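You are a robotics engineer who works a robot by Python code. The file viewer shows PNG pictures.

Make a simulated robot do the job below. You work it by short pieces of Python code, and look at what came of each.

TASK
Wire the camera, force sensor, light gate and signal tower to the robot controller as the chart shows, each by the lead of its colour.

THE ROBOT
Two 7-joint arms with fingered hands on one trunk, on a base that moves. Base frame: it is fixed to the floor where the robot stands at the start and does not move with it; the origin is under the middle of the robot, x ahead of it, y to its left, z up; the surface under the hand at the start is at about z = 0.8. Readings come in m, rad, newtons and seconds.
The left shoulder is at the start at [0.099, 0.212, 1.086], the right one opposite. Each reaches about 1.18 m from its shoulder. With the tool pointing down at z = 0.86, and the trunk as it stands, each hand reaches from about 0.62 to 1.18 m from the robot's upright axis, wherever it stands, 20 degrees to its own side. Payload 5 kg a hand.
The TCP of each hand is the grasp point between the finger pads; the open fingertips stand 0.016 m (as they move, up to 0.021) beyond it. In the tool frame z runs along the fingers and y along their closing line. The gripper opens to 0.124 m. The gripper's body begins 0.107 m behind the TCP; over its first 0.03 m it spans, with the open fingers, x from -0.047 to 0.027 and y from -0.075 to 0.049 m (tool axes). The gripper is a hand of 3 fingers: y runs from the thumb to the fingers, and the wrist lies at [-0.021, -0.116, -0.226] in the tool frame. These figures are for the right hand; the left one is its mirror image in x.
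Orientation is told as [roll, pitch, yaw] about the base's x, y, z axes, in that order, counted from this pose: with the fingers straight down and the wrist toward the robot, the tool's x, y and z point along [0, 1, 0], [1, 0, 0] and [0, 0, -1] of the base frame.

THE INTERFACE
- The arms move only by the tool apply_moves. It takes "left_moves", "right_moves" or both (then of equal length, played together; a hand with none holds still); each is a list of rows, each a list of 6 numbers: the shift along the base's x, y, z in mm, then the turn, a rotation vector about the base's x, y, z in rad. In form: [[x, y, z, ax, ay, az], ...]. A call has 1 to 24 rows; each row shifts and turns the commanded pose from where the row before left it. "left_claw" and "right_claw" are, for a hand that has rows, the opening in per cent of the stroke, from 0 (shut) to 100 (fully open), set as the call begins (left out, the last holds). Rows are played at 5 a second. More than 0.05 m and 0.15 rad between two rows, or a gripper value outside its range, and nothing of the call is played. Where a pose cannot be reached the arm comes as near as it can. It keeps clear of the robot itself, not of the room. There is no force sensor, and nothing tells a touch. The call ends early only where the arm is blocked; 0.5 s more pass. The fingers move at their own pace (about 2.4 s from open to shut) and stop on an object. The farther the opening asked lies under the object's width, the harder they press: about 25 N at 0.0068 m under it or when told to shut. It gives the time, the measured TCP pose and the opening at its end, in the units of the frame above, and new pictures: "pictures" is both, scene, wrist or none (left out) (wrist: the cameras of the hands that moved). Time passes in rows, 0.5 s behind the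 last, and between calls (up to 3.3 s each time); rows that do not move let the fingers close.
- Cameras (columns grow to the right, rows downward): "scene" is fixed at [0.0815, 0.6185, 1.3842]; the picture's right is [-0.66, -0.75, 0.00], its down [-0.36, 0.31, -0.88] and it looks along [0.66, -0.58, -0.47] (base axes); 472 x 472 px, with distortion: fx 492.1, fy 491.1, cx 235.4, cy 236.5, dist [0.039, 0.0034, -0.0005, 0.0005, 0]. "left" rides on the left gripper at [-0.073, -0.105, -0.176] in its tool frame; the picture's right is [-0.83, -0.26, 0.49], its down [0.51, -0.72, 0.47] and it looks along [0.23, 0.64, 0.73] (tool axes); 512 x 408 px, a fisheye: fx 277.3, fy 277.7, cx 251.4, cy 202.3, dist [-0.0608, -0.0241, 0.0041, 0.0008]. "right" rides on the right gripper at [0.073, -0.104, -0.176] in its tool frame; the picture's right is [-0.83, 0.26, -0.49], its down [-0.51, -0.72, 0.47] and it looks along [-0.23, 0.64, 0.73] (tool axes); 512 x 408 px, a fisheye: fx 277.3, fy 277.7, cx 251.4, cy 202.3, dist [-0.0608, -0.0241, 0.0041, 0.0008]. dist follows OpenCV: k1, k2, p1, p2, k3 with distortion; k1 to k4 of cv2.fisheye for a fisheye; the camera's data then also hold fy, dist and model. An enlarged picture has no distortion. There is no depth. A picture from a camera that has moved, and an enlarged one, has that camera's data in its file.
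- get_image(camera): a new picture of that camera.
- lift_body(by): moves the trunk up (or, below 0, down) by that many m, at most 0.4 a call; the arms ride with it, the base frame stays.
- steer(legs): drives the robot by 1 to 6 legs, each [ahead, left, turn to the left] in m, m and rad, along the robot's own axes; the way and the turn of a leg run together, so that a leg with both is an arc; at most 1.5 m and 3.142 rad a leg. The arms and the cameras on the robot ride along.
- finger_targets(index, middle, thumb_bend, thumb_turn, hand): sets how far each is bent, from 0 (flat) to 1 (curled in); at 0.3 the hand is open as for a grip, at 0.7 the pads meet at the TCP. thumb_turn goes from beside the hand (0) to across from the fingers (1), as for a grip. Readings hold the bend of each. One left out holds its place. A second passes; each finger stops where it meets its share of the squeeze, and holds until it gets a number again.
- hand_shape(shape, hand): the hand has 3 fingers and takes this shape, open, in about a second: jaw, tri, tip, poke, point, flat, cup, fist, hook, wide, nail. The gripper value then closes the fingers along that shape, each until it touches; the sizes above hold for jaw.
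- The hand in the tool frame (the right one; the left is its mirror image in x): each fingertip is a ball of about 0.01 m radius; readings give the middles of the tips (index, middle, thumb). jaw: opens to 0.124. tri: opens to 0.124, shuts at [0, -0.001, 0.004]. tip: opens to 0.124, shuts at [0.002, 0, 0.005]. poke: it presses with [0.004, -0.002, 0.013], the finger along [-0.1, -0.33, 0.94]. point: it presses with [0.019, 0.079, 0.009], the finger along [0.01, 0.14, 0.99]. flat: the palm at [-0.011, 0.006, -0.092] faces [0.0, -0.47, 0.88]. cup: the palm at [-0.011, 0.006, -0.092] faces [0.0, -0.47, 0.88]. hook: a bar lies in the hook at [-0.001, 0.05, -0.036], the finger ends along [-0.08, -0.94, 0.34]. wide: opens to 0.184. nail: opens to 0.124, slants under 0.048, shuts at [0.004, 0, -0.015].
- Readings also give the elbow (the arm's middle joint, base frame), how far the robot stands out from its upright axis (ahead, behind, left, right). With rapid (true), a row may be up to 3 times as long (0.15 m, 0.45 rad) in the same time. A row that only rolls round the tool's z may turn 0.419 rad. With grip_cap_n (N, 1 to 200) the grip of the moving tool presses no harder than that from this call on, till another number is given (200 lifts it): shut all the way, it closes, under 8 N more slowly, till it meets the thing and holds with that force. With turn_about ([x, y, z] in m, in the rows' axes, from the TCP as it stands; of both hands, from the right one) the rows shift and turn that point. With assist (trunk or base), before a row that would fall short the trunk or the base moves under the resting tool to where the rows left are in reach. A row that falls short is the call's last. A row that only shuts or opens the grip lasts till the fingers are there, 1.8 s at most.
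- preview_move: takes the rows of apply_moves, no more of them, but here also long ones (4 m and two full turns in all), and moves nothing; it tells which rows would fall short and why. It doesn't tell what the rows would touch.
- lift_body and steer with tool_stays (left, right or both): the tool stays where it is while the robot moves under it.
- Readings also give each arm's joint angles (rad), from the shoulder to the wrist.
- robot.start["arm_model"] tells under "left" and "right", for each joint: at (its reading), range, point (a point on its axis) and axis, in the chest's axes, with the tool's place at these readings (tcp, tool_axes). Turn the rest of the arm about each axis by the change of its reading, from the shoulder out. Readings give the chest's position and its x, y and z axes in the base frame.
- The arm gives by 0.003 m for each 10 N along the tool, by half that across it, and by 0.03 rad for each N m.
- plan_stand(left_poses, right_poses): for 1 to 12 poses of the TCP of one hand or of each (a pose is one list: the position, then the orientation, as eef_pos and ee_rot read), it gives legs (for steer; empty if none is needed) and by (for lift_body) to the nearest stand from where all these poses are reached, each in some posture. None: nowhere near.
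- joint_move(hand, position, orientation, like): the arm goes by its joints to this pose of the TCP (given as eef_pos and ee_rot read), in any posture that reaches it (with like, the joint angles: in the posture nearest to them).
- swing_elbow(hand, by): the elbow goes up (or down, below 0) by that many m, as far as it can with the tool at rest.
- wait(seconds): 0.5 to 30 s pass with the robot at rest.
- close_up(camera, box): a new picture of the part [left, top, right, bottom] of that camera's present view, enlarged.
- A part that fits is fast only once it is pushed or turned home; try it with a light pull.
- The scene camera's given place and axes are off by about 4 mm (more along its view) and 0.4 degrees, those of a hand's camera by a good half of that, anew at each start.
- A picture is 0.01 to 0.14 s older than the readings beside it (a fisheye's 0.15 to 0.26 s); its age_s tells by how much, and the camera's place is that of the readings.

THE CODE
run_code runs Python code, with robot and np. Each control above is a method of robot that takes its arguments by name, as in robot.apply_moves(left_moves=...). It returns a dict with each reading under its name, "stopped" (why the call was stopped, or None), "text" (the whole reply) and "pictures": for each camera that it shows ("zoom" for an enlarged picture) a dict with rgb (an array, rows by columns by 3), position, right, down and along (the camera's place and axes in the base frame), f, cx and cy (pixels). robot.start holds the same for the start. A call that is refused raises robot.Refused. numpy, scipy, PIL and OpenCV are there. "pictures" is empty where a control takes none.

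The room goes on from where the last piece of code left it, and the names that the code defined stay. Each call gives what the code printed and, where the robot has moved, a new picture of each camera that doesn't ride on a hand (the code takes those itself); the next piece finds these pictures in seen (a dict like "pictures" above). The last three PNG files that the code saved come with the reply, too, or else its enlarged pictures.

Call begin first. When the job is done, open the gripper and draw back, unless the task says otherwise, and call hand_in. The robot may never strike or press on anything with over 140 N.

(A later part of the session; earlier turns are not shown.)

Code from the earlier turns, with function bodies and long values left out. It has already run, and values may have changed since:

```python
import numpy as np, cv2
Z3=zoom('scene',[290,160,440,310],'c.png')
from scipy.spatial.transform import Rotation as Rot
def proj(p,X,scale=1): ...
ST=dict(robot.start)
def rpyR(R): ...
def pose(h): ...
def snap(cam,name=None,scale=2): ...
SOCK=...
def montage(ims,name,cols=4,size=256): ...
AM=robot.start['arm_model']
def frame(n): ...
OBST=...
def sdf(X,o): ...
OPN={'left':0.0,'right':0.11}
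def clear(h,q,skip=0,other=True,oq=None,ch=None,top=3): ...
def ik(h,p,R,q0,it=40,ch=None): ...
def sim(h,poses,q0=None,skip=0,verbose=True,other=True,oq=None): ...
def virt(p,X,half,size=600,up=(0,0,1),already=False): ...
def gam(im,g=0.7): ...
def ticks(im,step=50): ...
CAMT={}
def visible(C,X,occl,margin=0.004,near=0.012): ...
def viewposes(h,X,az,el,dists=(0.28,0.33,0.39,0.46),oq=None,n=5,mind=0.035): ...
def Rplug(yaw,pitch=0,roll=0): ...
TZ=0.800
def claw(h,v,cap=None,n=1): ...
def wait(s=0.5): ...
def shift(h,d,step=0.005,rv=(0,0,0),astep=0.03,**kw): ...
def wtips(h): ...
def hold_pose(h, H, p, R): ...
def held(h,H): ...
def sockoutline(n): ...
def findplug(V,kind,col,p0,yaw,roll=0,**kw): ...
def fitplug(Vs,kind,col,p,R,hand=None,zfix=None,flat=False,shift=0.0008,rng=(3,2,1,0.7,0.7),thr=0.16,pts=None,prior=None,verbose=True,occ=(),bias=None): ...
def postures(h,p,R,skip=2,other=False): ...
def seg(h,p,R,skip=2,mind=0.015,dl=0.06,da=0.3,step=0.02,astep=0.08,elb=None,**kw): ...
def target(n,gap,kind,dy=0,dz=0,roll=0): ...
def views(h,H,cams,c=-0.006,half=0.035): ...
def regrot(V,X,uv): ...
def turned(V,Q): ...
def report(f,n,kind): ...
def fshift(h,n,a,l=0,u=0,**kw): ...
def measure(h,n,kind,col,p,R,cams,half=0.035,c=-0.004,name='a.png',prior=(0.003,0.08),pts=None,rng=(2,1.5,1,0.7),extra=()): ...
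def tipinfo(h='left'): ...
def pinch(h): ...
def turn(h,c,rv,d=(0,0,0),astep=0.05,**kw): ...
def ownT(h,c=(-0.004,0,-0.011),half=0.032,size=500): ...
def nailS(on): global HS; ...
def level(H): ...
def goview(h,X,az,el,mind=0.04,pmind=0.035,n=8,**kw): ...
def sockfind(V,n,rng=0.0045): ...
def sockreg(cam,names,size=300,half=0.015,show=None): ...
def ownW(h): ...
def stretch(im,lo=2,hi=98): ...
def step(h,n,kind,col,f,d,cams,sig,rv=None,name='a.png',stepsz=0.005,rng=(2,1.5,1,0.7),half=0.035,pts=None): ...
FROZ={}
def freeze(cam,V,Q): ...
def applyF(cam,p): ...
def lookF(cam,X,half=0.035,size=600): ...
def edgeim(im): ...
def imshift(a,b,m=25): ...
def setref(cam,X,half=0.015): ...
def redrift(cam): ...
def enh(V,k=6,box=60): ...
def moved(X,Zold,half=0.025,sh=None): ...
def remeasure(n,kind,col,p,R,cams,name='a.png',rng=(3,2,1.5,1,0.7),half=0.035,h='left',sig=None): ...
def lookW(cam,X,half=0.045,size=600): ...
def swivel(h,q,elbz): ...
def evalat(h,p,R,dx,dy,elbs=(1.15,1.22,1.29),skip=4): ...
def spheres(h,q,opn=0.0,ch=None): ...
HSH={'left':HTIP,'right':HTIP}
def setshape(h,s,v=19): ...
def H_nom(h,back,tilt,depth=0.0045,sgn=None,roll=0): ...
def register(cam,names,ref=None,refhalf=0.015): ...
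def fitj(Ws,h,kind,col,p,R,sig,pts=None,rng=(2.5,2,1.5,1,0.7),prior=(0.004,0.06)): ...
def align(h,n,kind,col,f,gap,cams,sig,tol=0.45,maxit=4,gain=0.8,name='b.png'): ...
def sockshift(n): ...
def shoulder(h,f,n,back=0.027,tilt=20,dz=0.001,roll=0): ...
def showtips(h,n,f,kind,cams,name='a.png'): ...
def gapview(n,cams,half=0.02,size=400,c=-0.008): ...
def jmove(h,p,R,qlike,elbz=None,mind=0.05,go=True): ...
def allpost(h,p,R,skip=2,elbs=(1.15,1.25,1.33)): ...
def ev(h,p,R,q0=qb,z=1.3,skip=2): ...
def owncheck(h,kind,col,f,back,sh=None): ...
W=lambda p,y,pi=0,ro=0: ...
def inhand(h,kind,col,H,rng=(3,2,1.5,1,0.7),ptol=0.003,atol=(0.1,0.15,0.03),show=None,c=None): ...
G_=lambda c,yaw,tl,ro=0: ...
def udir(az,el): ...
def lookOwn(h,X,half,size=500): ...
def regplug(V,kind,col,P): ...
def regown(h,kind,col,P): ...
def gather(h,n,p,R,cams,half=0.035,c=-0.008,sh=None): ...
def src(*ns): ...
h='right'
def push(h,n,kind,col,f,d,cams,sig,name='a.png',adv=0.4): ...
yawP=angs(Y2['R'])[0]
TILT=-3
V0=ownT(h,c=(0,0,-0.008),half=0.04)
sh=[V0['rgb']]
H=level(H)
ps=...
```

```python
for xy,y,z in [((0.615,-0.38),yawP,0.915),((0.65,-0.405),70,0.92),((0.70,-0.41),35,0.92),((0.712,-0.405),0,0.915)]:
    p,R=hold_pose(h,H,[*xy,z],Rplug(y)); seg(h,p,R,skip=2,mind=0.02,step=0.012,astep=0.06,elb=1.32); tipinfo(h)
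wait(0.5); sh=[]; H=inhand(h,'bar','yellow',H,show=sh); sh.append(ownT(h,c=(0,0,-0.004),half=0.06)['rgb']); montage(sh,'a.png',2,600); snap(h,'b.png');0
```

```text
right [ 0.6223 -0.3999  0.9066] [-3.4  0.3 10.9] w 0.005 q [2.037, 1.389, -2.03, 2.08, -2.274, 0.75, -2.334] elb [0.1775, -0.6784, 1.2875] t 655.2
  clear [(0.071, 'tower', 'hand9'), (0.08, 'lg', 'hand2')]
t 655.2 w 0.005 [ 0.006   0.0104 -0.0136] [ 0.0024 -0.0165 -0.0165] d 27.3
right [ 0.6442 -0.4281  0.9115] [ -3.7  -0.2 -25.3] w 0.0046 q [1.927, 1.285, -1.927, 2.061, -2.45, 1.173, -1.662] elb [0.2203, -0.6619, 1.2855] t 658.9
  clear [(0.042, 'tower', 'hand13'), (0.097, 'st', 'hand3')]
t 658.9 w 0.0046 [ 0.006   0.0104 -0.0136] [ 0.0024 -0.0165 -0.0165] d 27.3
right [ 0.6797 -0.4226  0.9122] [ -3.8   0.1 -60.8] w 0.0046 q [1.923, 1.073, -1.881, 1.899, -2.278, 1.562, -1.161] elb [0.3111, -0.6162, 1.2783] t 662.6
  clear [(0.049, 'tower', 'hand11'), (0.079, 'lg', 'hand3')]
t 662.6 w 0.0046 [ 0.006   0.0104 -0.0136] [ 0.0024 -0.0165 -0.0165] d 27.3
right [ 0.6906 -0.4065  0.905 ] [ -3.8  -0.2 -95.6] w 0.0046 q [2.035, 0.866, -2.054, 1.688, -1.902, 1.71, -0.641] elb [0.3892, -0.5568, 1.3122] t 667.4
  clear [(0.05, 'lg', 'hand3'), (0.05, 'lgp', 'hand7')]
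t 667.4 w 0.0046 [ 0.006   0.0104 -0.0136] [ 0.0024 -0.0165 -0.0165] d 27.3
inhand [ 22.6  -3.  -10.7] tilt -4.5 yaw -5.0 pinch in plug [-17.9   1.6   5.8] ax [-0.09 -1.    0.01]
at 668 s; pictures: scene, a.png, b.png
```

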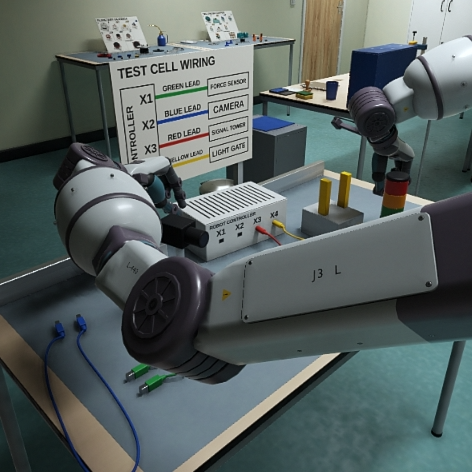

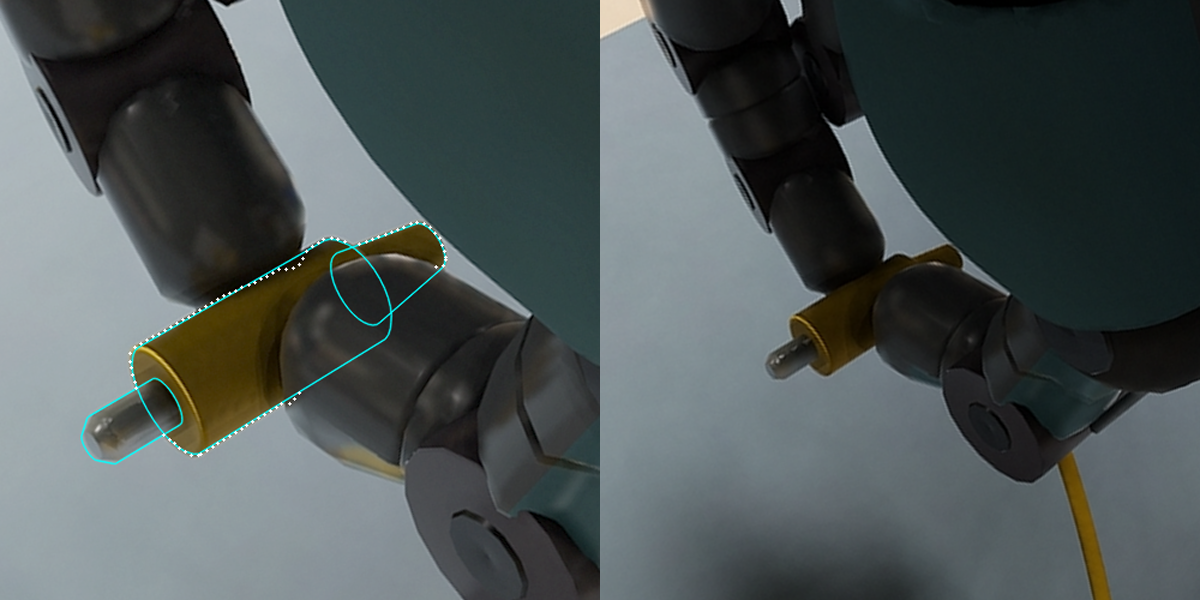

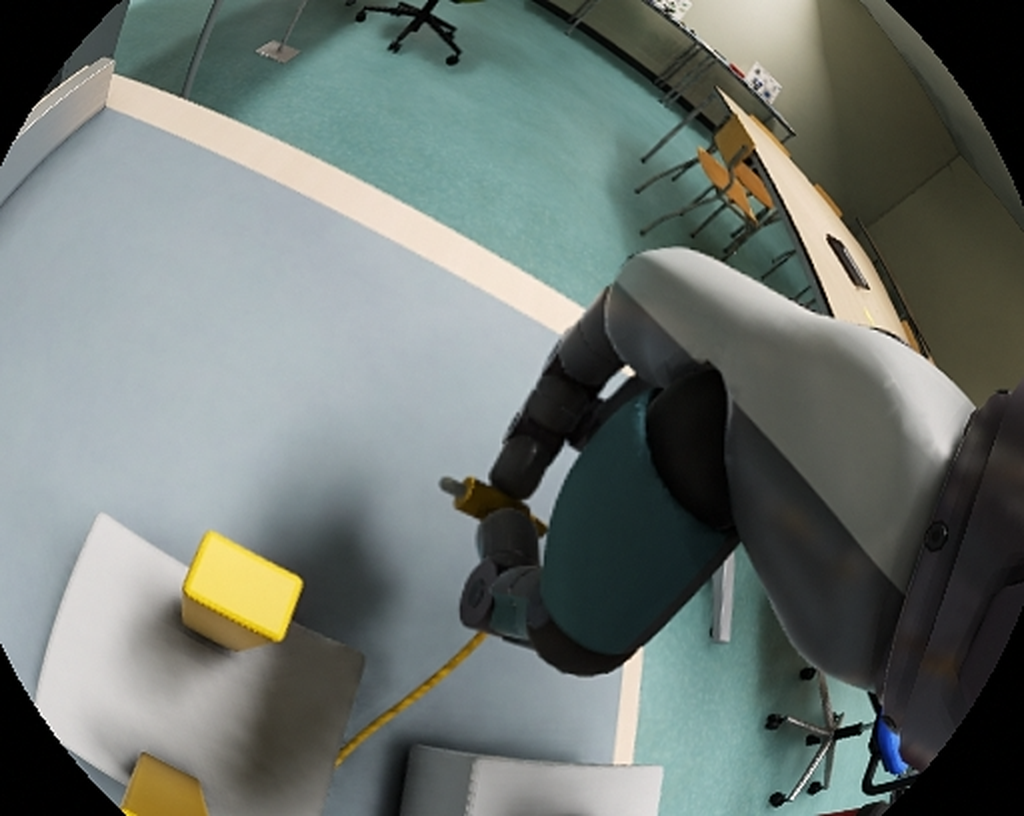

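```python
H=level(H); n='LG'
pJ,RJ=hold_pose(h,H,*target('LG',0.002,'bar')); qJ,e=ik(h,pJ,RJ,ST['right_joint angles']); qJ=swivel(h,qJ,1.31); print(clear(h,qJ,2,False))
X=np.array(SOCK[n]); SC=FROZ['scene']['position']
def scenevis(hh,q,X):
    C,r,_=spheres(hh,q,OPN[hh]); return round(visible(SC,X,(C,r)),3)
print('scene now',scenevis('left',ST['left_joint angles'],X+[-0.006,0,0]), 'right hand', scenevis('right',qJ,X+[-0.004,0,0]))
for az,el in ((97,18),(97,30),(100,40)):
    for c in viewposes('left',X,az,el,oq=qJ,n=6,mind=0.04):
        C=c[1]+c[2]@CAMT['left'][0]; Cr,rr,_=spheres(h,qJ,0)
        print(az,el,'%.2f'%c[0],c[1].round(3),c[3],c[4],c[5].round(2),'scene',scenevis('left',c[5],X+[-0.01,0,0]),'vis',round(visible(C,X+[-0.004,0,0],(Cr,rr)),3))
```

```text
[(0.008, 'st', 'hand5'), (0.012, 'lg', 'hand3'), (0.021, 'tower', 'hand9')]
scene now -0.007 right hand -0.007
97 30 2.83 [ 0.817 -0.006  0.96 ] 0.46 (0.064, 'camhead', 'fore5') [ 1.27  0.53 -0.88  1.58  1.26 -0.92 -0.66] scene -0.006 vis 0.003
97 30 2.83 [0.788 0.021 0.913] 0.46 (0.059, 'camhead', 'fore5') [ 1.37  0.51 -1.02  1.53  1.24 -1.18 -0.69] scene -0.014 vis 0.003
97 30 2.84 [ 0.824 -0.03   1.002] 0.46 (0.064, 'camhead', 'hand13') [ 1.26  0.51 -0.84  1.64  1.25 -0.85 -0.95] scene -0.006 vis 0.003
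97 30 2.86 [0.816 0.003 0.95 ] 0.46 (0.056, 'ctrl', 'hand0') [ 1.37  0.52 -1.01  1.61  1.13 -1.07 -0.89] scene -0.015 vis 0.003
97 30 2.87 [ 0.828 -0.02   0.993] 0.46 (0.061, 'rightfore7', 'hand9') [ 1.35  0.53 -1.    1.7   1.01 -0.96 -1.08] scene -0.012 vis 0.003
97 30 2.89 [ 0.803 -0.063  1.034] 0.46 (0.041, 'camhead', 'fore5') [ 1.12  0.41 -0.63  1.56  1.66 -0.83 -1.06] scene -0.006 vis 0.003
100 40 2.32 [ 0.667 -0.141  0.862] 0.33 (0.04, 'table', 'hand0') [ 1.08  0.44 -0.97  1.68  1.08 -1.04  1.37] scene -0.006 vis 0.002
100 40 2.36 [ 0.567 -0.146  0.896] 0.33 (0.051, 'rightfore7', 'hand13') [ 1.12  0.47 -1.02  1.73  1.47 -1.25  1.63] scene -0.006 vis 0.002
100 40 2.37 [ 0.639 -0.154  0.872] 0.33 (0.041, 'table', 'hand5') [ 1.04  0.44 -0.95  1.76  1.06 -1.12  1.75] scene -0.006 vis 0.002
100 40 2.41 [ 0.555 -0.178  0.931] 0.33 (0.05, 'st', 'hand0') [ 1.09  0.46 -1.    1.8   1.52 -1.19  1.99] scene -0.008 vis 0.002
100 40 2.45 [ 0.734 -0.114  0.861] 0.33 (0.041, 'table', 'hand0') [ 0.91  0.33 -0.77  1.74  0.51 -1.11  1.61] scene -0.006 vis 0.002
100 40 2.47 [ 0.753 -0.033  0.9  ] 0.39 (0.049, 'rightfore7', 'hand9') [ 1.46  0.38 -1.15  1.45  1.21 -1.35 -0.33] scene -0.026 vis 0.002
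at 668 s; pictures: none, as the robot has not moved
```

```python
Cr,rr,_=spheres(h,qJ,0)
def handvis(X,az,el,occl):
    a=np.radians(az); e=np.radians(el); u=np.array([np.cos(a)*np.cos(e),np.sin(a)*np.cos(e),np.sin(e)]); Pn=X+u*np.arange(0.005,0.35,0.004)[:,None]
    return (np.linalg.norm(Pn[:,None]-occl[0][None],axis=-1)-occl[1][None]).min()
for az in (94,98,102,106): print(az,[round(handvis(X+[-0.004,0,0],az,el,(Cr,rr))*1000) for el in (10,20,30,40,50,60,70)])
for az,el in ((100,15),(100,22),(103,18)):
    for c in viewposes('left',X,az,el,oq=qJ,n=3,mind=0.03,dists=(0.25,0.29,0.33,0.39)):
        print(az,el,'%.2f'%c[0],c[1].round(3),c[3],c[4],c[5].round(2))
```

```text
94 [8, 7, 10, 5, -6, -41, -22]
98 [5, 4, 7, 3, -9, -49, -24]
102 [2, 2, 5, 0, -10, -52, -26]
106 [-1, -1, 3, -3, -9, -49, -28]
100 15 2.59 [ 0.814 -0.067  0.951] 0.39 (0.032, 'camhead', 'fore7') [ 1.06  0.49 -0.9   1.75  0.82 -0.52 -1.32]
100 22 2.54 [ 0.821 -0.06   0.927] 0.39 (0.035, 'rightfore7', 'hand9') [ 1.22  0.47 -0.99  1.67  0.89 -0.78 -1.  ]
100 22 2.77 [ 0.541 -0.109  0.916] 0.39 (0.033, 'table', 'hand9') [ 0.91  0.61 -0.93  1.79  1.86 -0.98  1.58]
103 18 2.56 [ 0.807 -0.049  0.909] 0.39 (0.034, 'camhead', 'fore7') [ 1.15  0.5  -0.96  1.71  0.82 -0.72 -0.91]
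103 18 2.63 [ 0.578 -0.143  0.955] 0.39 (0.057, 'camhead', 'hand13') [ 0.91  0.4  -0.7   1.85  1.67 -1.31 -2.64]
103 18 2.65 [ 0.603 -0.147  0.985] 0.39 (0.04, 'rightfore7', 'hand1') [ 0.91  0.34 -0.63  1.77  1.8  -1.29 -2.4 ]
at 668 s; pictures: none, as the robot has not moved
```

```python
cands=[]
for az,el in ((99,12),(99,16),(101,14),(97,15)):
    for c in viewposes('left',X,az,el,oq=qJ,n=4,mind=0.04,dists=(0.33,0.36,0.39,0.42)):
        print(az,el,'%.2f'%c[0],c[1].round(3),angs2(c[2]) if 'angs2' in globals() else np.degrees(rpyR(c[2])).round(0),c[3],c[4],c[5].round(2)); cands.append((az,el)+c)
```

```text
101 14 2.75 [ 0.79  -0.045  0.984] [  81.    4. -104.] 0.42 (0.048, 'camhead', 'hand13') [ 0.99  0.56 -0.87  1.85  0.78 -0.4  -1.48]
at 668 s; pictures: none, as the robot has not moved
```

```python
import time
def viewrand(h,X,azr,elr,Dr,oq=None,N=1500,mind=0.04,seed=0,top=6,tmax=40,extra=None):
    rs=np.random.RandomState(seed); X=np.array(X,float); cp,cR=CAMT[h]; q0=np.array(ST[h+'_joint angles']); sg=1 if h=='right' else -1; lim=np.array(AM[h]['range']); out=[]; t0=time.time()
    for it in range(N*20):
        if time.time()-t0>tmax: break
        az,el,D=rs.uniform(*azr),rs.uniform(*elr),rs.uniform(*Dr); u=udir(az,el); C=X+u*D
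        ax,ay=rs.uniform(-42,5),rs.uniform(-32,28)
        if ax>-18 and ay>-25: continue
        dc=np.array([sg*np.tan(np.radians(ax)),np.tan(np.radians(ay)),1]); dc/=np.linalg.norm(dc); dt=cR@dc
        R=Rot.from_rotvec(u*rs.uniform(0,2*np.pi)).as_matrix()@Rot.align_vectors([-u],[dt])[0].as_matrix(); p=C-R@cp
        S=HSH[h].copy()
        if h=='left': S[:,0]*=-1
        Cs=p+S[:,:3]@R.T
        if min((sdf(Cs,o)-S[:,3]).min() for o in OBST.values())<mind: continue
        w=p+R@np.array([-0.021*sg,-0.116,-0.226])
        if w[2]<0.9 or w[0]<0.27: continue
        q,er=ik(h,p,R,q0,it=40)
        if er>0.002 or abs(q[5])<0.35: continue
        c=clear(h,q,0,True,oq)
        if c[0][0]<mind: continue
        if extra is not None and not extra(q,C): continue
        lm=np.minimum(q-lim[:,0],lim[:,1]-q).min()
        out.append((D*6+0.12*np.linalg.norm(q-q0)+0.003*np.hypot(ax,ay)-5*min(c[0][0],0.07)+2*max(0,0.2-lm),p,R,D,c[0],q,az,el))
    out.sort(key=lambda t:t[0])
    for c in out[:top]: print('%.2f'%c[0],'az %.0f el %.0f D %.2f'%(c[6],c[7],c[3]),c[1].round(3),np.degrees(rpyR(c[2])).round(0),c[4],c[5].round(2))
    return out[:top]
cv=viewrand('left',X,(96,101),(10,20),(0.26,0.44),oq=qJ,mind=0.035)
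```

```text
2.10 az 101 el 17 D 0.31 [ 0.533 -0.17   0.975] [ 150.   50. -133.] (0.061, 'table', 'hand9') [ 0.9   0.49 -0.95  1.74  2.2  -1.01  2.01]
2.11 az 96 el 18 D 0.30 [ 0.551 -0.182  0.919] [ 123.   61. -158.] (0.04, 'st', 'hand0') [ 1.    0.46 -0.99  1.69  1.92 -1.11  2.3 ]
2.11 az 96 el 14 D 0.30 [ 0.565 -0.182  0.948] [ 132.   49. -146.] (0.043, 'tower', 'hand0') [ 0.95  0.46 -0.96  1.67  2.12 -1.03  2.24]
2.14 az 98 el 12 D 0.33 [ 0.609 -0.184  0.917] [  77.   13. -166.] (0.04, 'tower', 'hand0') [ 0.91  0.28 -0.71  1.65  1.71 -1.33 -2.77]
2.15 az 99 el 17 D 0.30 [ 0.542 -0.181  0.928] [ 137.   60. -144.] (0.037, 'table', 'hand9') [ 0.96  0.48 -0.99  1.71  1.98 -1.04  2.17]
2.16 az 96 el 13 D 0.32 [ 0.589 -0.173  0.973] [ 144.   45. -129.] (0.047, 'tower', 'hand0') [ 0.89  0.46 -0.91  1.69  2.23 -0.9   2.08]
at 668 s; pictures: none, as the robot has not moved
```

```python
cost,pV,RV,D,cl,qV,az,el=cv[0]
p,R=pose('left'); seg('left',p+[-0.02,0,0.17],R,skip=0,mind=0.03)
p,R=pose('left'); seg('left',[0.70,0.10,1.17],R,skip=0,mind=0.03)
jmove('left',pV+[0,0.12,0.2],RV,qV,go=False)
q,e=ik('left',pV+[0,0.12,0.2],RV,qV); sim('left',[(pV+[0,0.03,0.05],RV),(pV,RV)],q0=q); tipinfo(h)
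```

```text
OFF by [-2.8  1.6  0.2]
left [0.8792 0.0814 1.1192] [-19.7 -24.8 -54.9] w 0.0045 q [1.449, 0.49, -0.649, 1.211, 1.728, -1.199, -0.541] elb [0.4518, 0.4148, 1.111] t 671.1
  clear [(0.095, 'chart', 'hand9'), (0.13, 'camhead', 'hand3')]
left [0.7019 0.0995 1.1698] [-19.7 -24.9 -54.9] w 0.0045 q [1.265, 0.775, -0.576, 1.819, 1.742, -1.119, -0.199] elb [0.3532, 0.5358, 1.0935] t 675.5
  clear [(0.149, 'camhead', 'hand1'), (0.206, 'campost', 'hand1')]
err 0.0000 [ 1.04  0.74 -0.77  2.02  2.37 -1.03  2.29] worst (0.105, 'camhead', 'hand13') range [ 0.5332 -0.0499  1.1674] [0.7008 0.1009 1.1901]
[ 0.5332 -0.1399  1.0249] err 0.000 path (0.048, 'camhead', 'hand13') end [(0.062, 'camhead', 'fore7'), (0.091, 'tower', 'hand0'), (0.102, 'table', 'fore4')] q [ 0.94  0.56 -0.91  1.83  2.23 -1.    2.09] elb [0.3  0.44 0.95]
[ 0.5332 -0.1699  0.9749] err 0.000 path (0.061, 'table', 'hand9') end [(0.061, 'table', 'hand9'), (0.065, 'tower', 'hand0'), (0.072, 'camhead', 'fore7')] q [ 0.91  0.49 -0.95  1.74  2.2  -1.01  2.02] elb [0.29 0.41 0.93]
t 675.5 w 0.004 [ 0.006   0.0104 -0.0136] [ 0.0029 -0.016  -0.0167] d 26.8
at 675 s; pictures: scene
```

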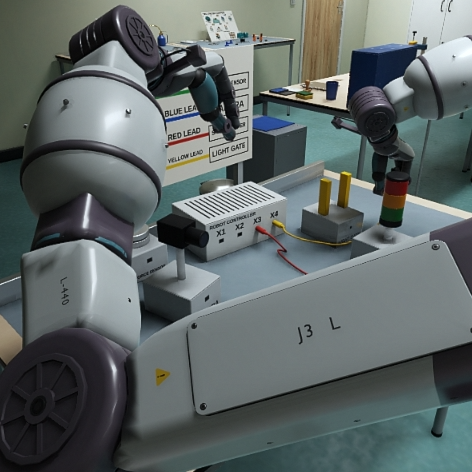

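```python
jmove('left',pV+[-0.02,0.08,0.17],RV,qV)
seg('left',pV+[-0.02,0.02,0.04],RV,skip=0,mind=0.04)
seg('left',pV,RV,skip=0,mind=0.04); wait(0.5)
L1=snap('left','b.png'); sh=register('left',['LG']); montage(sh+[lookF('left',X,0.07,600)['rgb']],'a.png',2,600); tipinfo(h)
```

```text
err 0.0000 [ 1.02  0.69 -0.83  2.04  2.29 -0.96  2.28] worst (0.092, 'camhead', 'hand13') range [ 0.5132 -0.0899  1.1449] [0.7008 0.1009 1.1688]
left [ 0.5137 -0.0902  1.1453] [ 150.8   50.2 -132.4] w 0.0045 q [1.686, 0.859, -1.67, 2.04, -0.096, 0.71, -1.52] elb [0.3844, 0.55, 1.2071] t 679.0
left [ 0.5145 -0.1493  1.0154] [ 150.1   50.  -132.9] w 0.0045 q [1.508, 0.691, -1.705, 1.866, -0.133, 0.689, -1.677] elb [0.4088, 0.4922, 1.1237] t 682.2
  clear [(0.083, 'camhead', 'fore7'), (0.094, 'tower', 'hand0')]
left [ 0.5315 -0.1694  0.9741] [ 150.1   50.  -133. ] w 0.0045 q [1.461, 0.614, -1.702, 1.745, -0.136, 0.728, -1.712] elb [0.4181, 0.4598, 1.1005] t 683.3
  clear [(0.06, 'table', 'hand9'), (0.066, 'tower', 'hand0')]
 reg left LG [-0.67  0.09] score 0.39
t 683.8 w 0.0041 [ 0.006   0.0104 -0.0136] [ 0.0029 -0.016  -0.0167] d 26.8
at 684 s; pictures: scene, b.png, a.png
```

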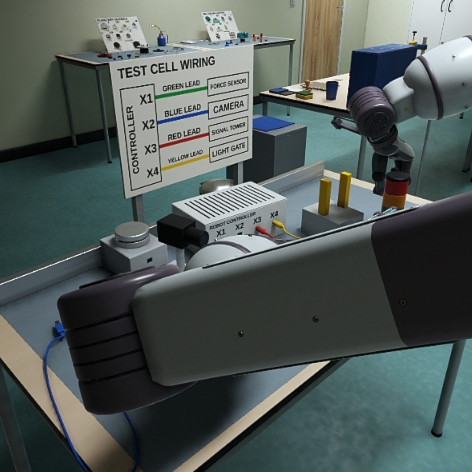

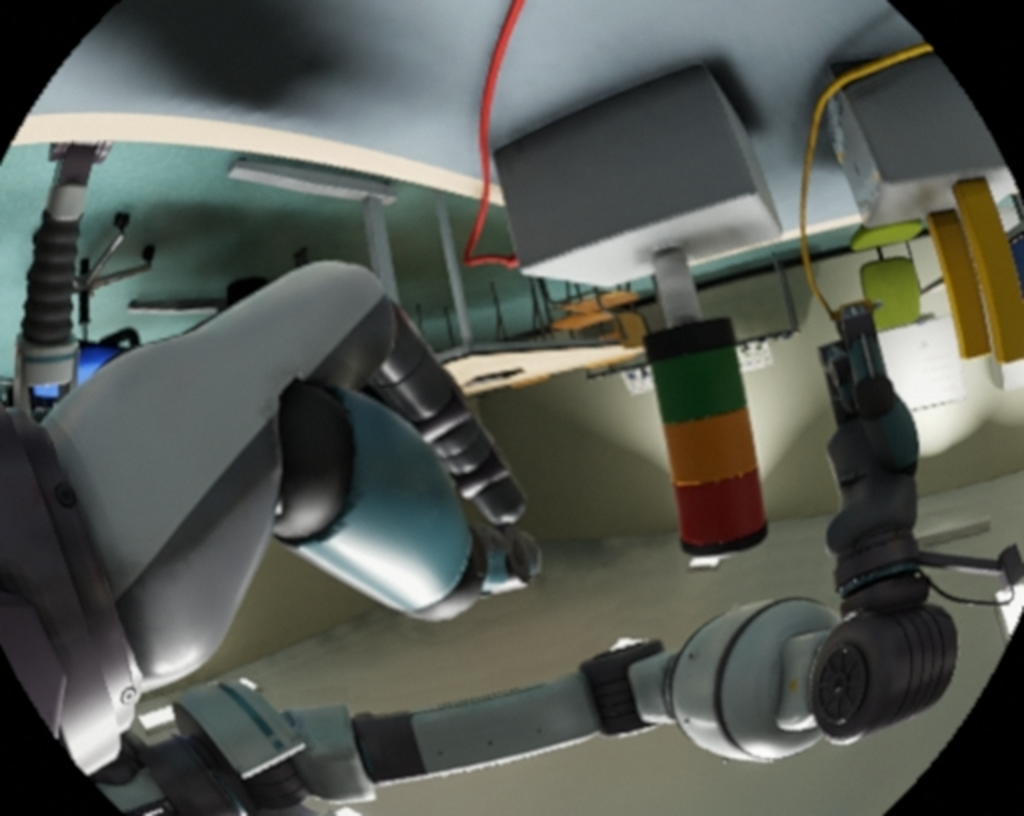

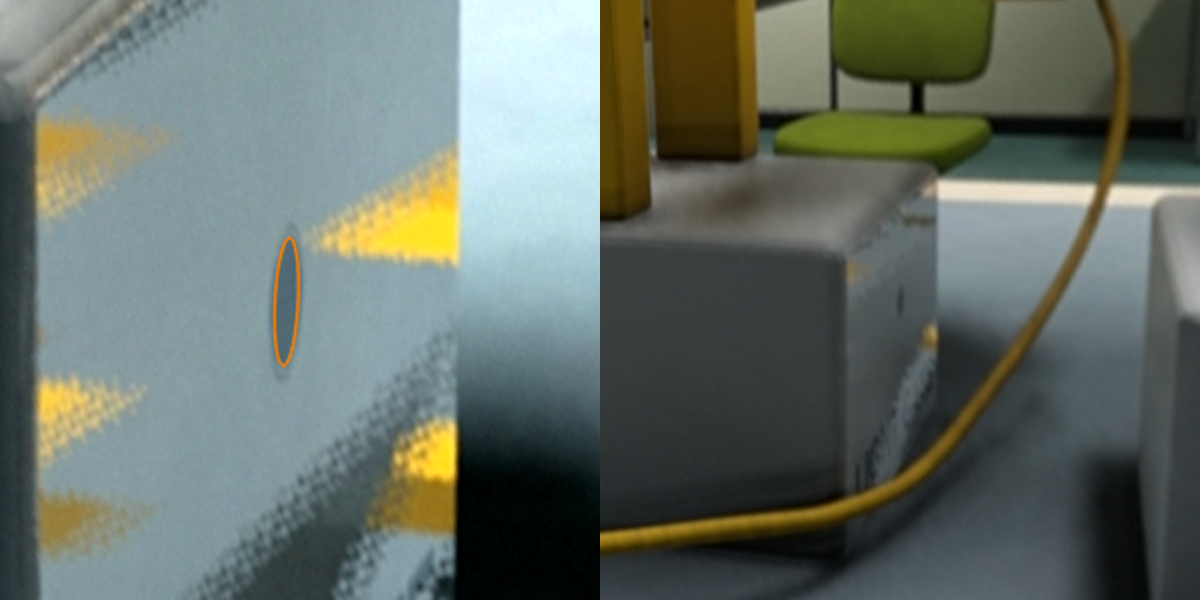

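```python
setref('left',[0.764,-0.25,0.873],0.014)
sh=[]; H=level(inhand(h,'bar','yellow',H,show=sh))
for y,z in ((-0.06,0.052),(0,0.045)):
    p,R=hold_pose(h,H,*target('LG',0.003,'bar',dy=y,dz=z)); seg(h,p,R,skip=2,mind=0.01,step=0.012,elb=1.32)
p,R=hold_pose(h,H,*target('LG',0.003,'bar',dz=0.03)); seg(h,p,R,skip=2,mind=0.006,step=0.008); wait(0.5)
H=level(inhand(h,'bar','yellow',H,show=sh)); tipinfo(h)
OWNREF=None; CAMS=['left','right']; SIG=[0.00015,0.002]
pw,Rw=held(h,H); f=remeasure('LG','bar','yellow',pw,Rw,CAMS,h=h,sig=SIG,half=0.06); snap(h,'b.png');0
```

```text
inhand [ 22.4  -3.1 -10.1] tilt -2.5 yaw -6.0 pinch in plug [-17.6   1.5   5.9] ax [-0.1  -0.99  0.01]
right [ 0.6816 -0.3533  0.8868] [ -2.8   0.1 -96. ] w 0.0041 q [1.997, 0.805, -2.042, 1.723, -1.887, 1.717, -0.522] elb [0.4118, -0.5343, 1.3016] t 685.2
  clear [(0.02, 'tower', 'hand11'), (0.035, 'lg', 'hand3')]
right [ 0.6797 -0.2958  0.8815] [ -2.3  -0.2 -96.1] w 0.0041 q [1.967, 0.717, -2.012, 1.724, -1.862, 1.751, -0.433] elb [0.4355, -0.5001, 1.2937] t 686.5
  clear [(0.015, 'tower', 'hand9'), (0.03, 'lg', 'hand3')]
right [ 0.6811 -0.2968  0.8638] [ -2.2   0.3 -96. ] w 0.0046 q [1.97, 0.71, -2.037, 1.717, -1.862, 1.719, -0.424] elb [0.4383, -0.4995, 1.2844] t 687.3
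  clear [(0.015, 'tower', 'hand9'), (0.018, 'lg', 'hand3')]
inhand [22.2 -3.3 -9.2] tilt -0.0 yaw -7.0 pinch in plug [-17.7   1.6   6. ] ax [-0.12 -0.99  0.01]
t 687.8 w 0.0046 [ 0.006   0.0104 -0.0136] [ 0.0029 -0.016  -0.0167] d 26.8
 drift left [0.1  1.54] 0.88
fit [ 0.7028 -0.2975  0.8721] [ 0.4 -3.7  0.6] n [47, 80] med 0.13 offs [[0.0, -0.0], [-0.1, 1.4]] bias [-0.11  0.1 ]
tip rel socket [ahead,left,up] mm [-3.53 -2.37 26.78] yaw,pitch,roll [ 0.4 -3.7  0.6]
at 688 s; pictures: scene, a.png, b.png
```

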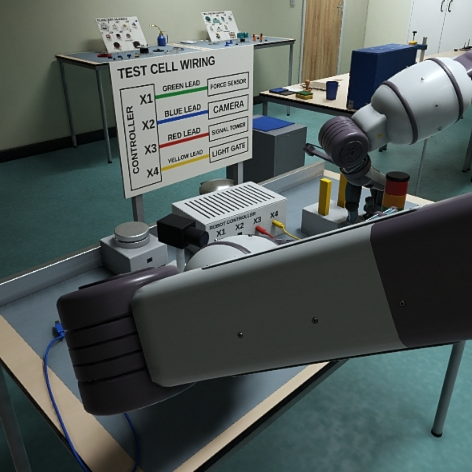

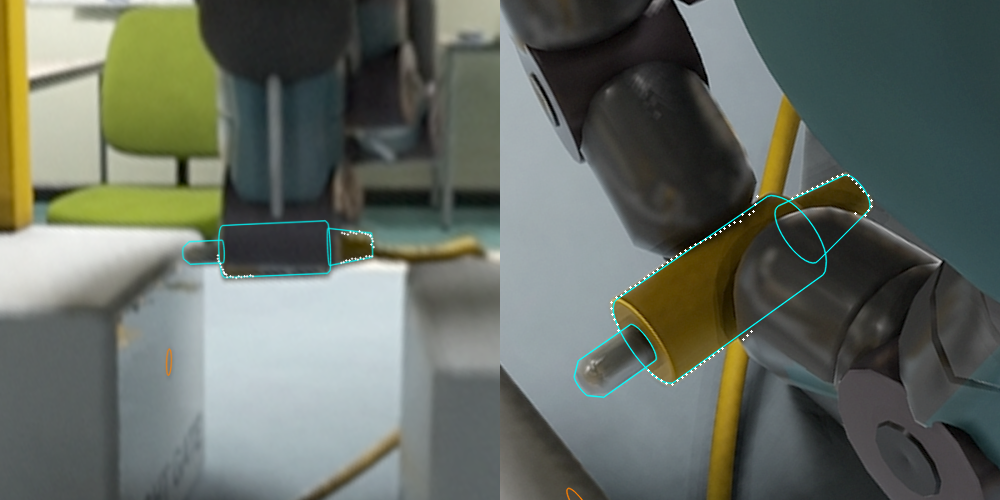

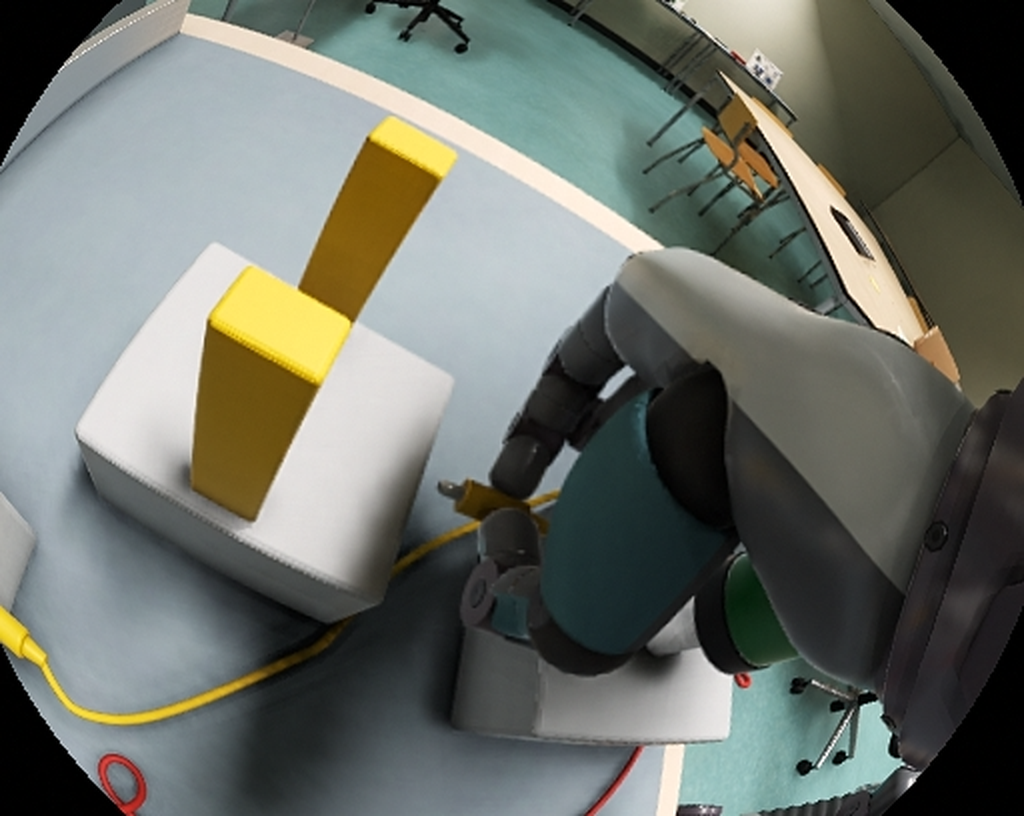

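```python
for y,z in ((-0.075,0.03),(-0.075,0.0)):
    p,R=hold_pose(h,H,*target('LG',0.002,'bar',dy=y,dz=z)); seg(h,p,R,skip=2,mind=0.006,step=0.01)
wait(0.5); sh=[]; H=level(inhand(h,'bar','yellow',H,show=sh)); tipinfo(h); redrift('left')
montage(sh+[lookF('left',X+[-0.03,-0.05,0],0.07,600)['rgb']],'a.png',2,600); snap(h,'b.png');0
```

```text
right [ 0.6807 -0.3695  0.8662] [ -0.1  -0.1 -97.1] w 0.0046 q [1.986, 0.829, -2.058, 1.733, -1.939, 1.681, -0.478] elb [0.4035, -0.5442, 1.2863] t 690.2
  clear [(0.009, 'tower', 'hand11'), (0.019, 'lg', 'hand3')]
right [ 0.6828 -0.3713  0.8361] [  0.1   0.1 -96.5] w 0.0045 q [1.953, 0.808, -2.082, 1.698, -1.96, 1.635, -0.473] elb [0.4106, -0.5382, 1.2783] t 691.5
  clear [(0.006, 'tower', 'hand12'), (0.011, 'lg', 'hand3')]
inhand [22.1 -3.6 -9.5] tilt -1.0 yaw -7.2 pinch in plug [-17.8   1.1   5.7] ax [-0.12 -0.99  0.  ]
t 692.0 w 0.0045 [ 0.006   0.0104 -0.0136] [ 0.0024 -0.0152 -0.0162] d 26.0
 drift left [-0.12 -0.03] 0.94
at 692 s; pictures: scene, a.png, b.png
```

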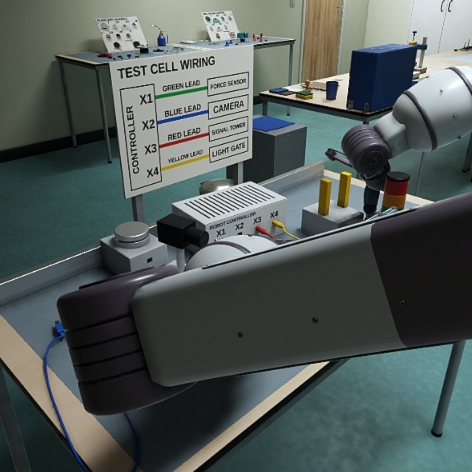

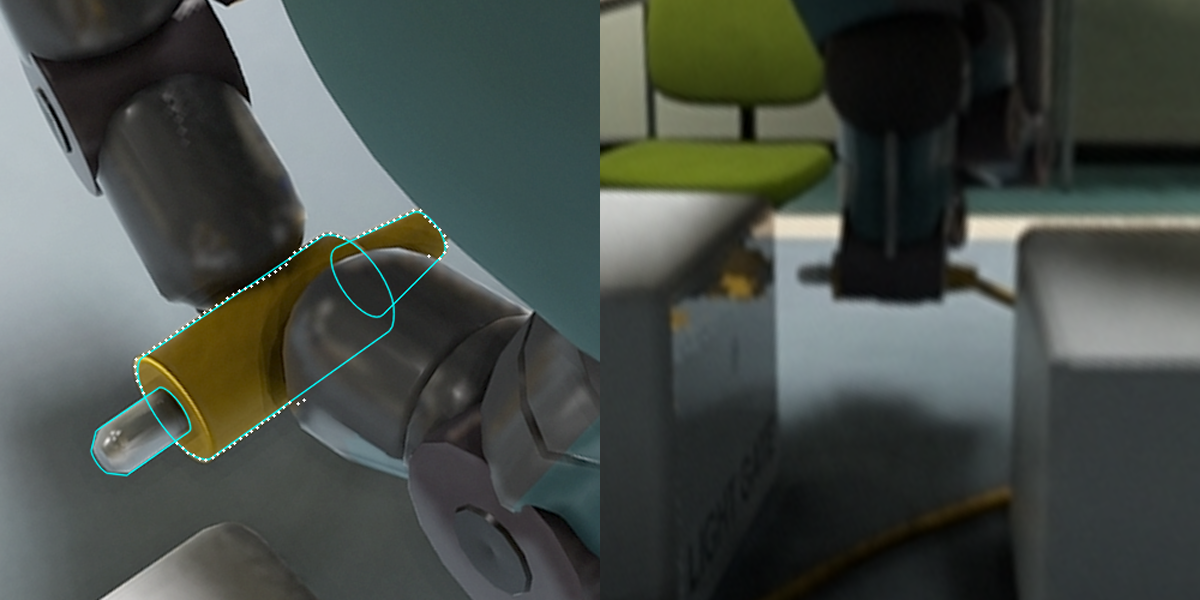

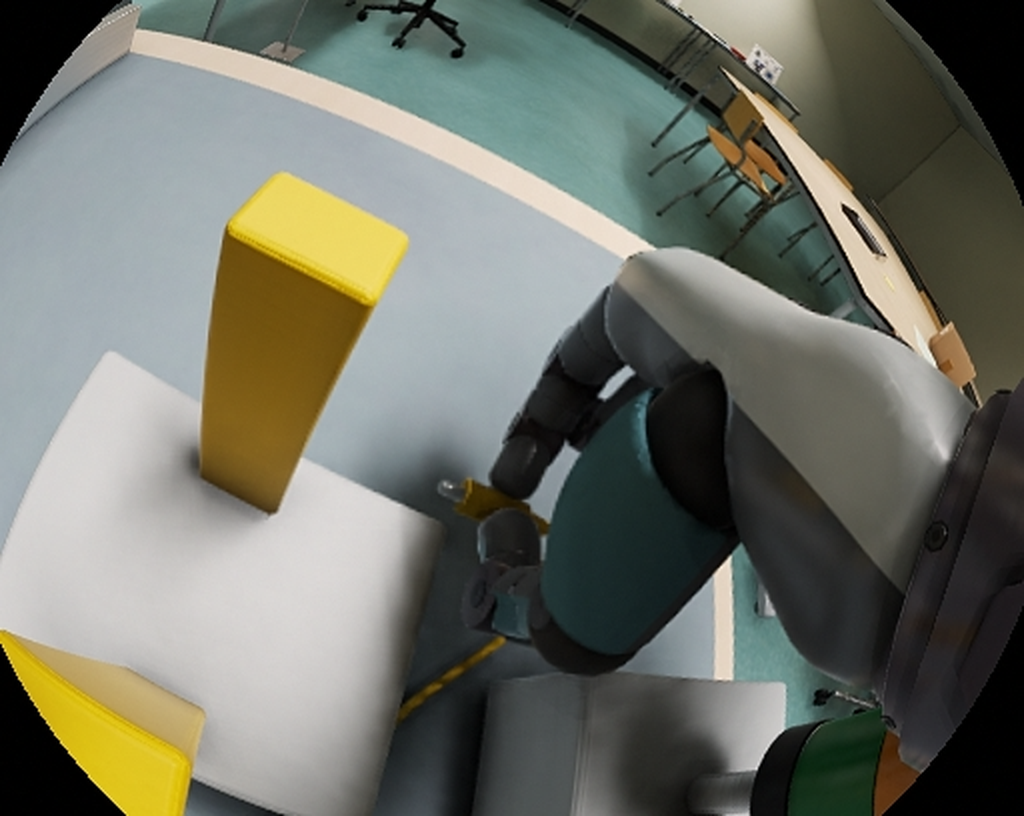

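```python
montage([lookF('left',[0.635,-0.28,0.98],0.09,700)['rgb']],'a.png',1,700)
sh=[]; moved([0.595,-0.269,1.0],Z3,sh=sh) if 0 else None
print(clear(h,ST['right_joint angles'],2,top=4))
```

```text
[(0.006, 'tower', 'hand12'), (0.011, 'lg', 'hand3'), (0.022, 'st', 'hand3'), (0.031, 'lgp', 'hand13')]
at 692 s; pictures: a.png
```

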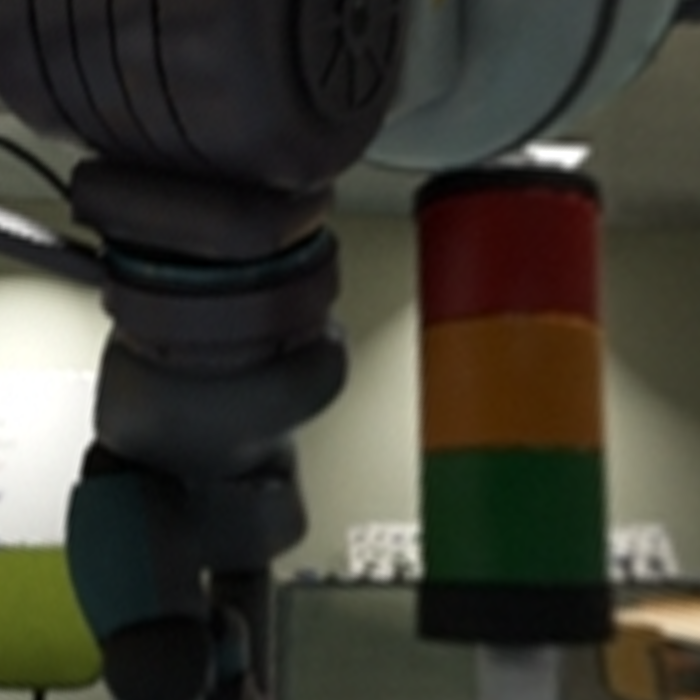

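```python
p,R=hold_pose(h,H,*target('LG',0.0025,'bar',dy=-0.03)); seg(h,p,R,skip=2,mind=0.004,step=0.008)
p,R=hold_pose(h,H,*target('LG',0.002,'bar',dy=0.0)); seg(h,p,R,skip=2,mind=0.003,step=0.006); wait(0.5)
sh=[]; H=level(inhand(h,'bar','yellow',H,show=sh)); tipinfo(h)
pw,Rw=held(h,H); f=remeasure('LG','bar','yellow',pw,Rw,CAMS,h=h,sig=SIG,half=0.035); snap(h,'b.png');0
```

```text
right [ 0.6812 -0.3259  0.8351] [ -1.    0.1 -97.1] w 0.0045 q [1.932, 0.74, -2.051, 1.693, -1.916, 1.677, -0.422] elb [0.4314, -0.5068, 1.2708] t 693.7
  clear [(0.011, 'tower', 'hand12'), (0.012, 'lg', 'hand3')]
OFF by [ 1.2 -3.   2.2]
right [ 0.683  -0.2988  0.8377] [ -1.    0.1 -97.1] w 0.0045 q [1.925, 0.7, -2.033, 1.689, -1.897, 1.698, -0.394] elb [0.4424, -0.4938, 1.2663] t 695.5
  clear [(0.01, 'lg', 'hand3'), (0.011, 'st', 'hand5')]
inhand [21.5 -3.7 -7.8] tilt 0.4 yaw -10.9 pinch in plug [-17.3   1.9   7. ] ax [-0.19 -0.98  0.  ]
t 696.1 w 0.0046 [ 0.006   0.0104 -0.0136] [ 0.0024 -0.0152 -0.0162] d 26.0
 drift left [-0.37 -0.27] 0.87
fit [ 0.7041 -0.2952  0.8475] [5.3 1.5 0.4] n [35, 75] med 0.11 offs [[0.0, 0.0], [-1.7, 0.0]] bias [-0.1  0.1]
tip rel socket [ahead,left,up] mm [-2.25  0.7   3.02] yaw,pitch,roll [5.3 1.5 0.4]
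at 696 s; pictures: scene, a.png, b.png
```

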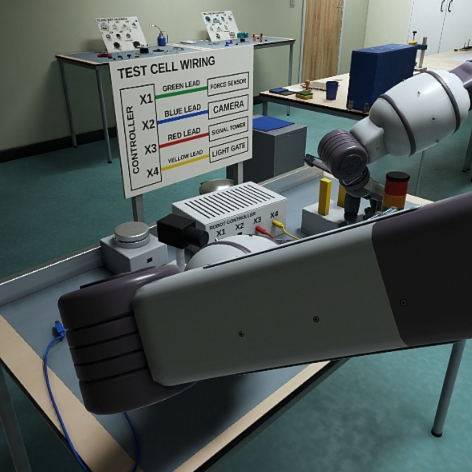

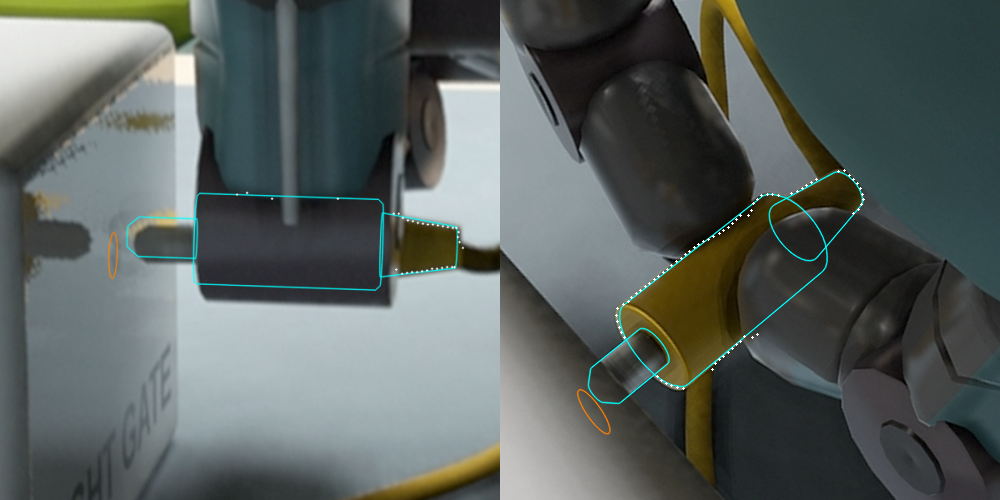

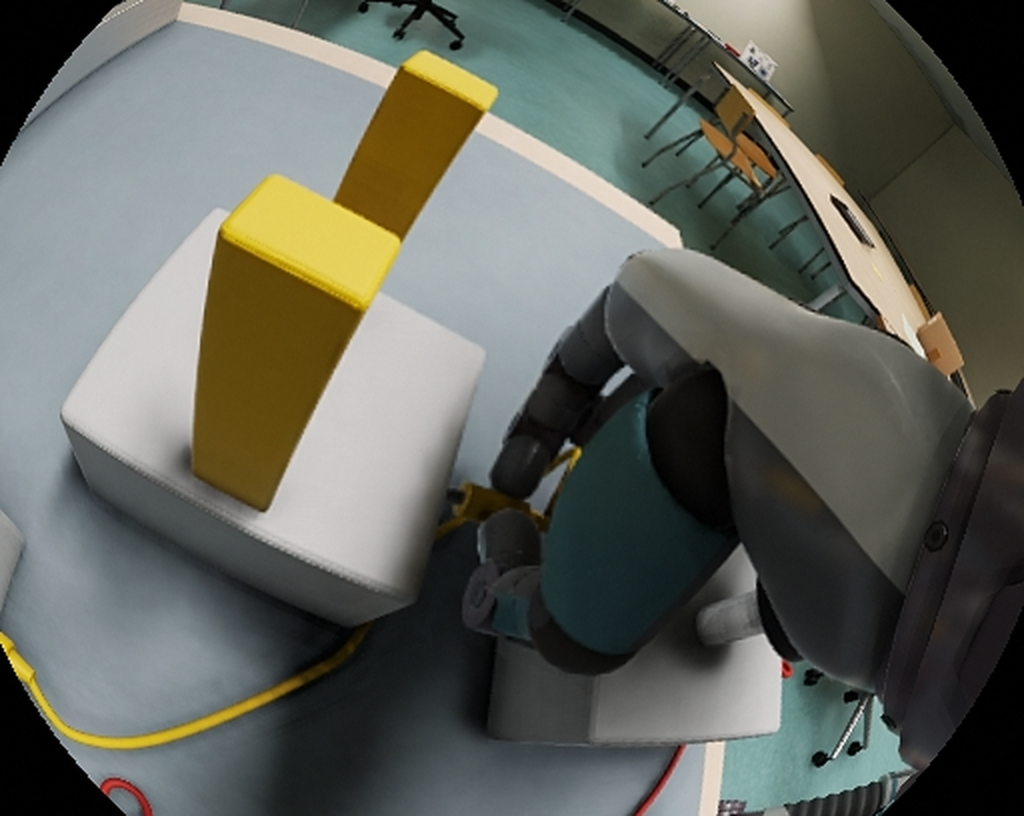

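```python
def boxlines(V,n,im=None,W=0.096,top=0.0245,L=0.12,col=(0,255,255)):
    im=(V['rgb'] if im is None else im).copy(); F=frame(n); S=np.array(SOCK[n]); b=TZ-S[2]
    c=lambda a,l,u:S+F@[a,l,u]
    E=[(c(0,-W/2,top),c(0,W/2,top)),(c(0,-W/2,top),c(L,-W/2,top)),(c(0,W/2,top),c(L,W/2,top)),(c(L,-W/2,top),c(L,W/2,top)),(c(0,W/2,top),c(0,W/2,b)),(c(0,-W/2,top),c(0,-W/2,b)),(c(0,W/2,b),c(L,W/2,b))]
    for a,bb in E:
        P=a+(bb-a)*np.linspace(0,1,60)[:,None]; P=P[((P-V['position'])@V['along'])>0.02]; uv=proj(V,P)
        for u in uv:
            if abs(u).max()<3000: cv2.circle(im,(int(round(u[0])),int(round(u[1]))),1,col,-1)
    return im
S_=np.array(SOCK['LG'])
Vs=[lookOwn(h,S_+[0.006,dy,0.0245],0.018) for dy in (-0.044,0.044)]
Vl=lookF('left',S_+[0.004,0,0.01],0.03,600)
Vz=virt(applyF('scene',Z3),S_+[0,0,0.0],0.05,600,already=True)
montage([ticks(boxlines(V,'LG',gam(V['rgb']) if 0 else None)) for V in Vs+[Vl,Vz]],'a.png',2,600); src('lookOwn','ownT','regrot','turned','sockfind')
```

```text
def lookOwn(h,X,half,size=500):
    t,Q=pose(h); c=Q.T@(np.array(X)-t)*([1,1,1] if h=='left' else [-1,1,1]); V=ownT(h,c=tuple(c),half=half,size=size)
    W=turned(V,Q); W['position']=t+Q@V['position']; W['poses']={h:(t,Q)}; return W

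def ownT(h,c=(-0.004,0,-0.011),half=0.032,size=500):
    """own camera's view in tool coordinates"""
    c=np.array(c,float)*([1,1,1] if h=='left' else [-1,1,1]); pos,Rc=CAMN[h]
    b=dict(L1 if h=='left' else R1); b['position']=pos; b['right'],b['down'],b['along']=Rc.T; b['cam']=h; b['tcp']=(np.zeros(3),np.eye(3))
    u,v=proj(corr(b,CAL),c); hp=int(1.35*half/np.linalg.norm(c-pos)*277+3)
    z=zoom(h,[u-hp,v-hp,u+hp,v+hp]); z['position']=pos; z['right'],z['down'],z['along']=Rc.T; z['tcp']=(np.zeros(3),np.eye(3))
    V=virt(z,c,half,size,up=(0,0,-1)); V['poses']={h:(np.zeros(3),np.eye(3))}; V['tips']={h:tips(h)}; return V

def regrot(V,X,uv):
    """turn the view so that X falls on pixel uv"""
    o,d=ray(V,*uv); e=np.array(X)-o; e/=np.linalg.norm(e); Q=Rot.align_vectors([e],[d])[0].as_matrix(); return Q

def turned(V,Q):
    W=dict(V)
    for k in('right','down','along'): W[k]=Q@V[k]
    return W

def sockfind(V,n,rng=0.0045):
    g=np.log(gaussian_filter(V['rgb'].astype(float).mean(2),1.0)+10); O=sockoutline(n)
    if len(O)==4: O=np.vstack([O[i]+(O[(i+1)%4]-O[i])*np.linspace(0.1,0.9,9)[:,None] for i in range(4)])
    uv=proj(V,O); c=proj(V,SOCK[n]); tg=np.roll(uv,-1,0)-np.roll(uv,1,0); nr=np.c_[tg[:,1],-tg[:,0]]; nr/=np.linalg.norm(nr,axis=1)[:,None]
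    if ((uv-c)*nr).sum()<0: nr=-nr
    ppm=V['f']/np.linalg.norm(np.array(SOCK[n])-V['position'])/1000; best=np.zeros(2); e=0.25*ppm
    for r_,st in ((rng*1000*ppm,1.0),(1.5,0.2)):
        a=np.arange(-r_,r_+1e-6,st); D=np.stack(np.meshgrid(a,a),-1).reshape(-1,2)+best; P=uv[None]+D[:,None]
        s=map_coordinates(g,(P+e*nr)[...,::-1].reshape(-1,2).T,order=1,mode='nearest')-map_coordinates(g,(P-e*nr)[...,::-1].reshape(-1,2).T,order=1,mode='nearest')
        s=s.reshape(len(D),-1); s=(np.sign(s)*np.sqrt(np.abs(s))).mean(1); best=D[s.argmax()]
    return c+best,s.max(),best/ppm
at 696 s; pictures: a.png
```

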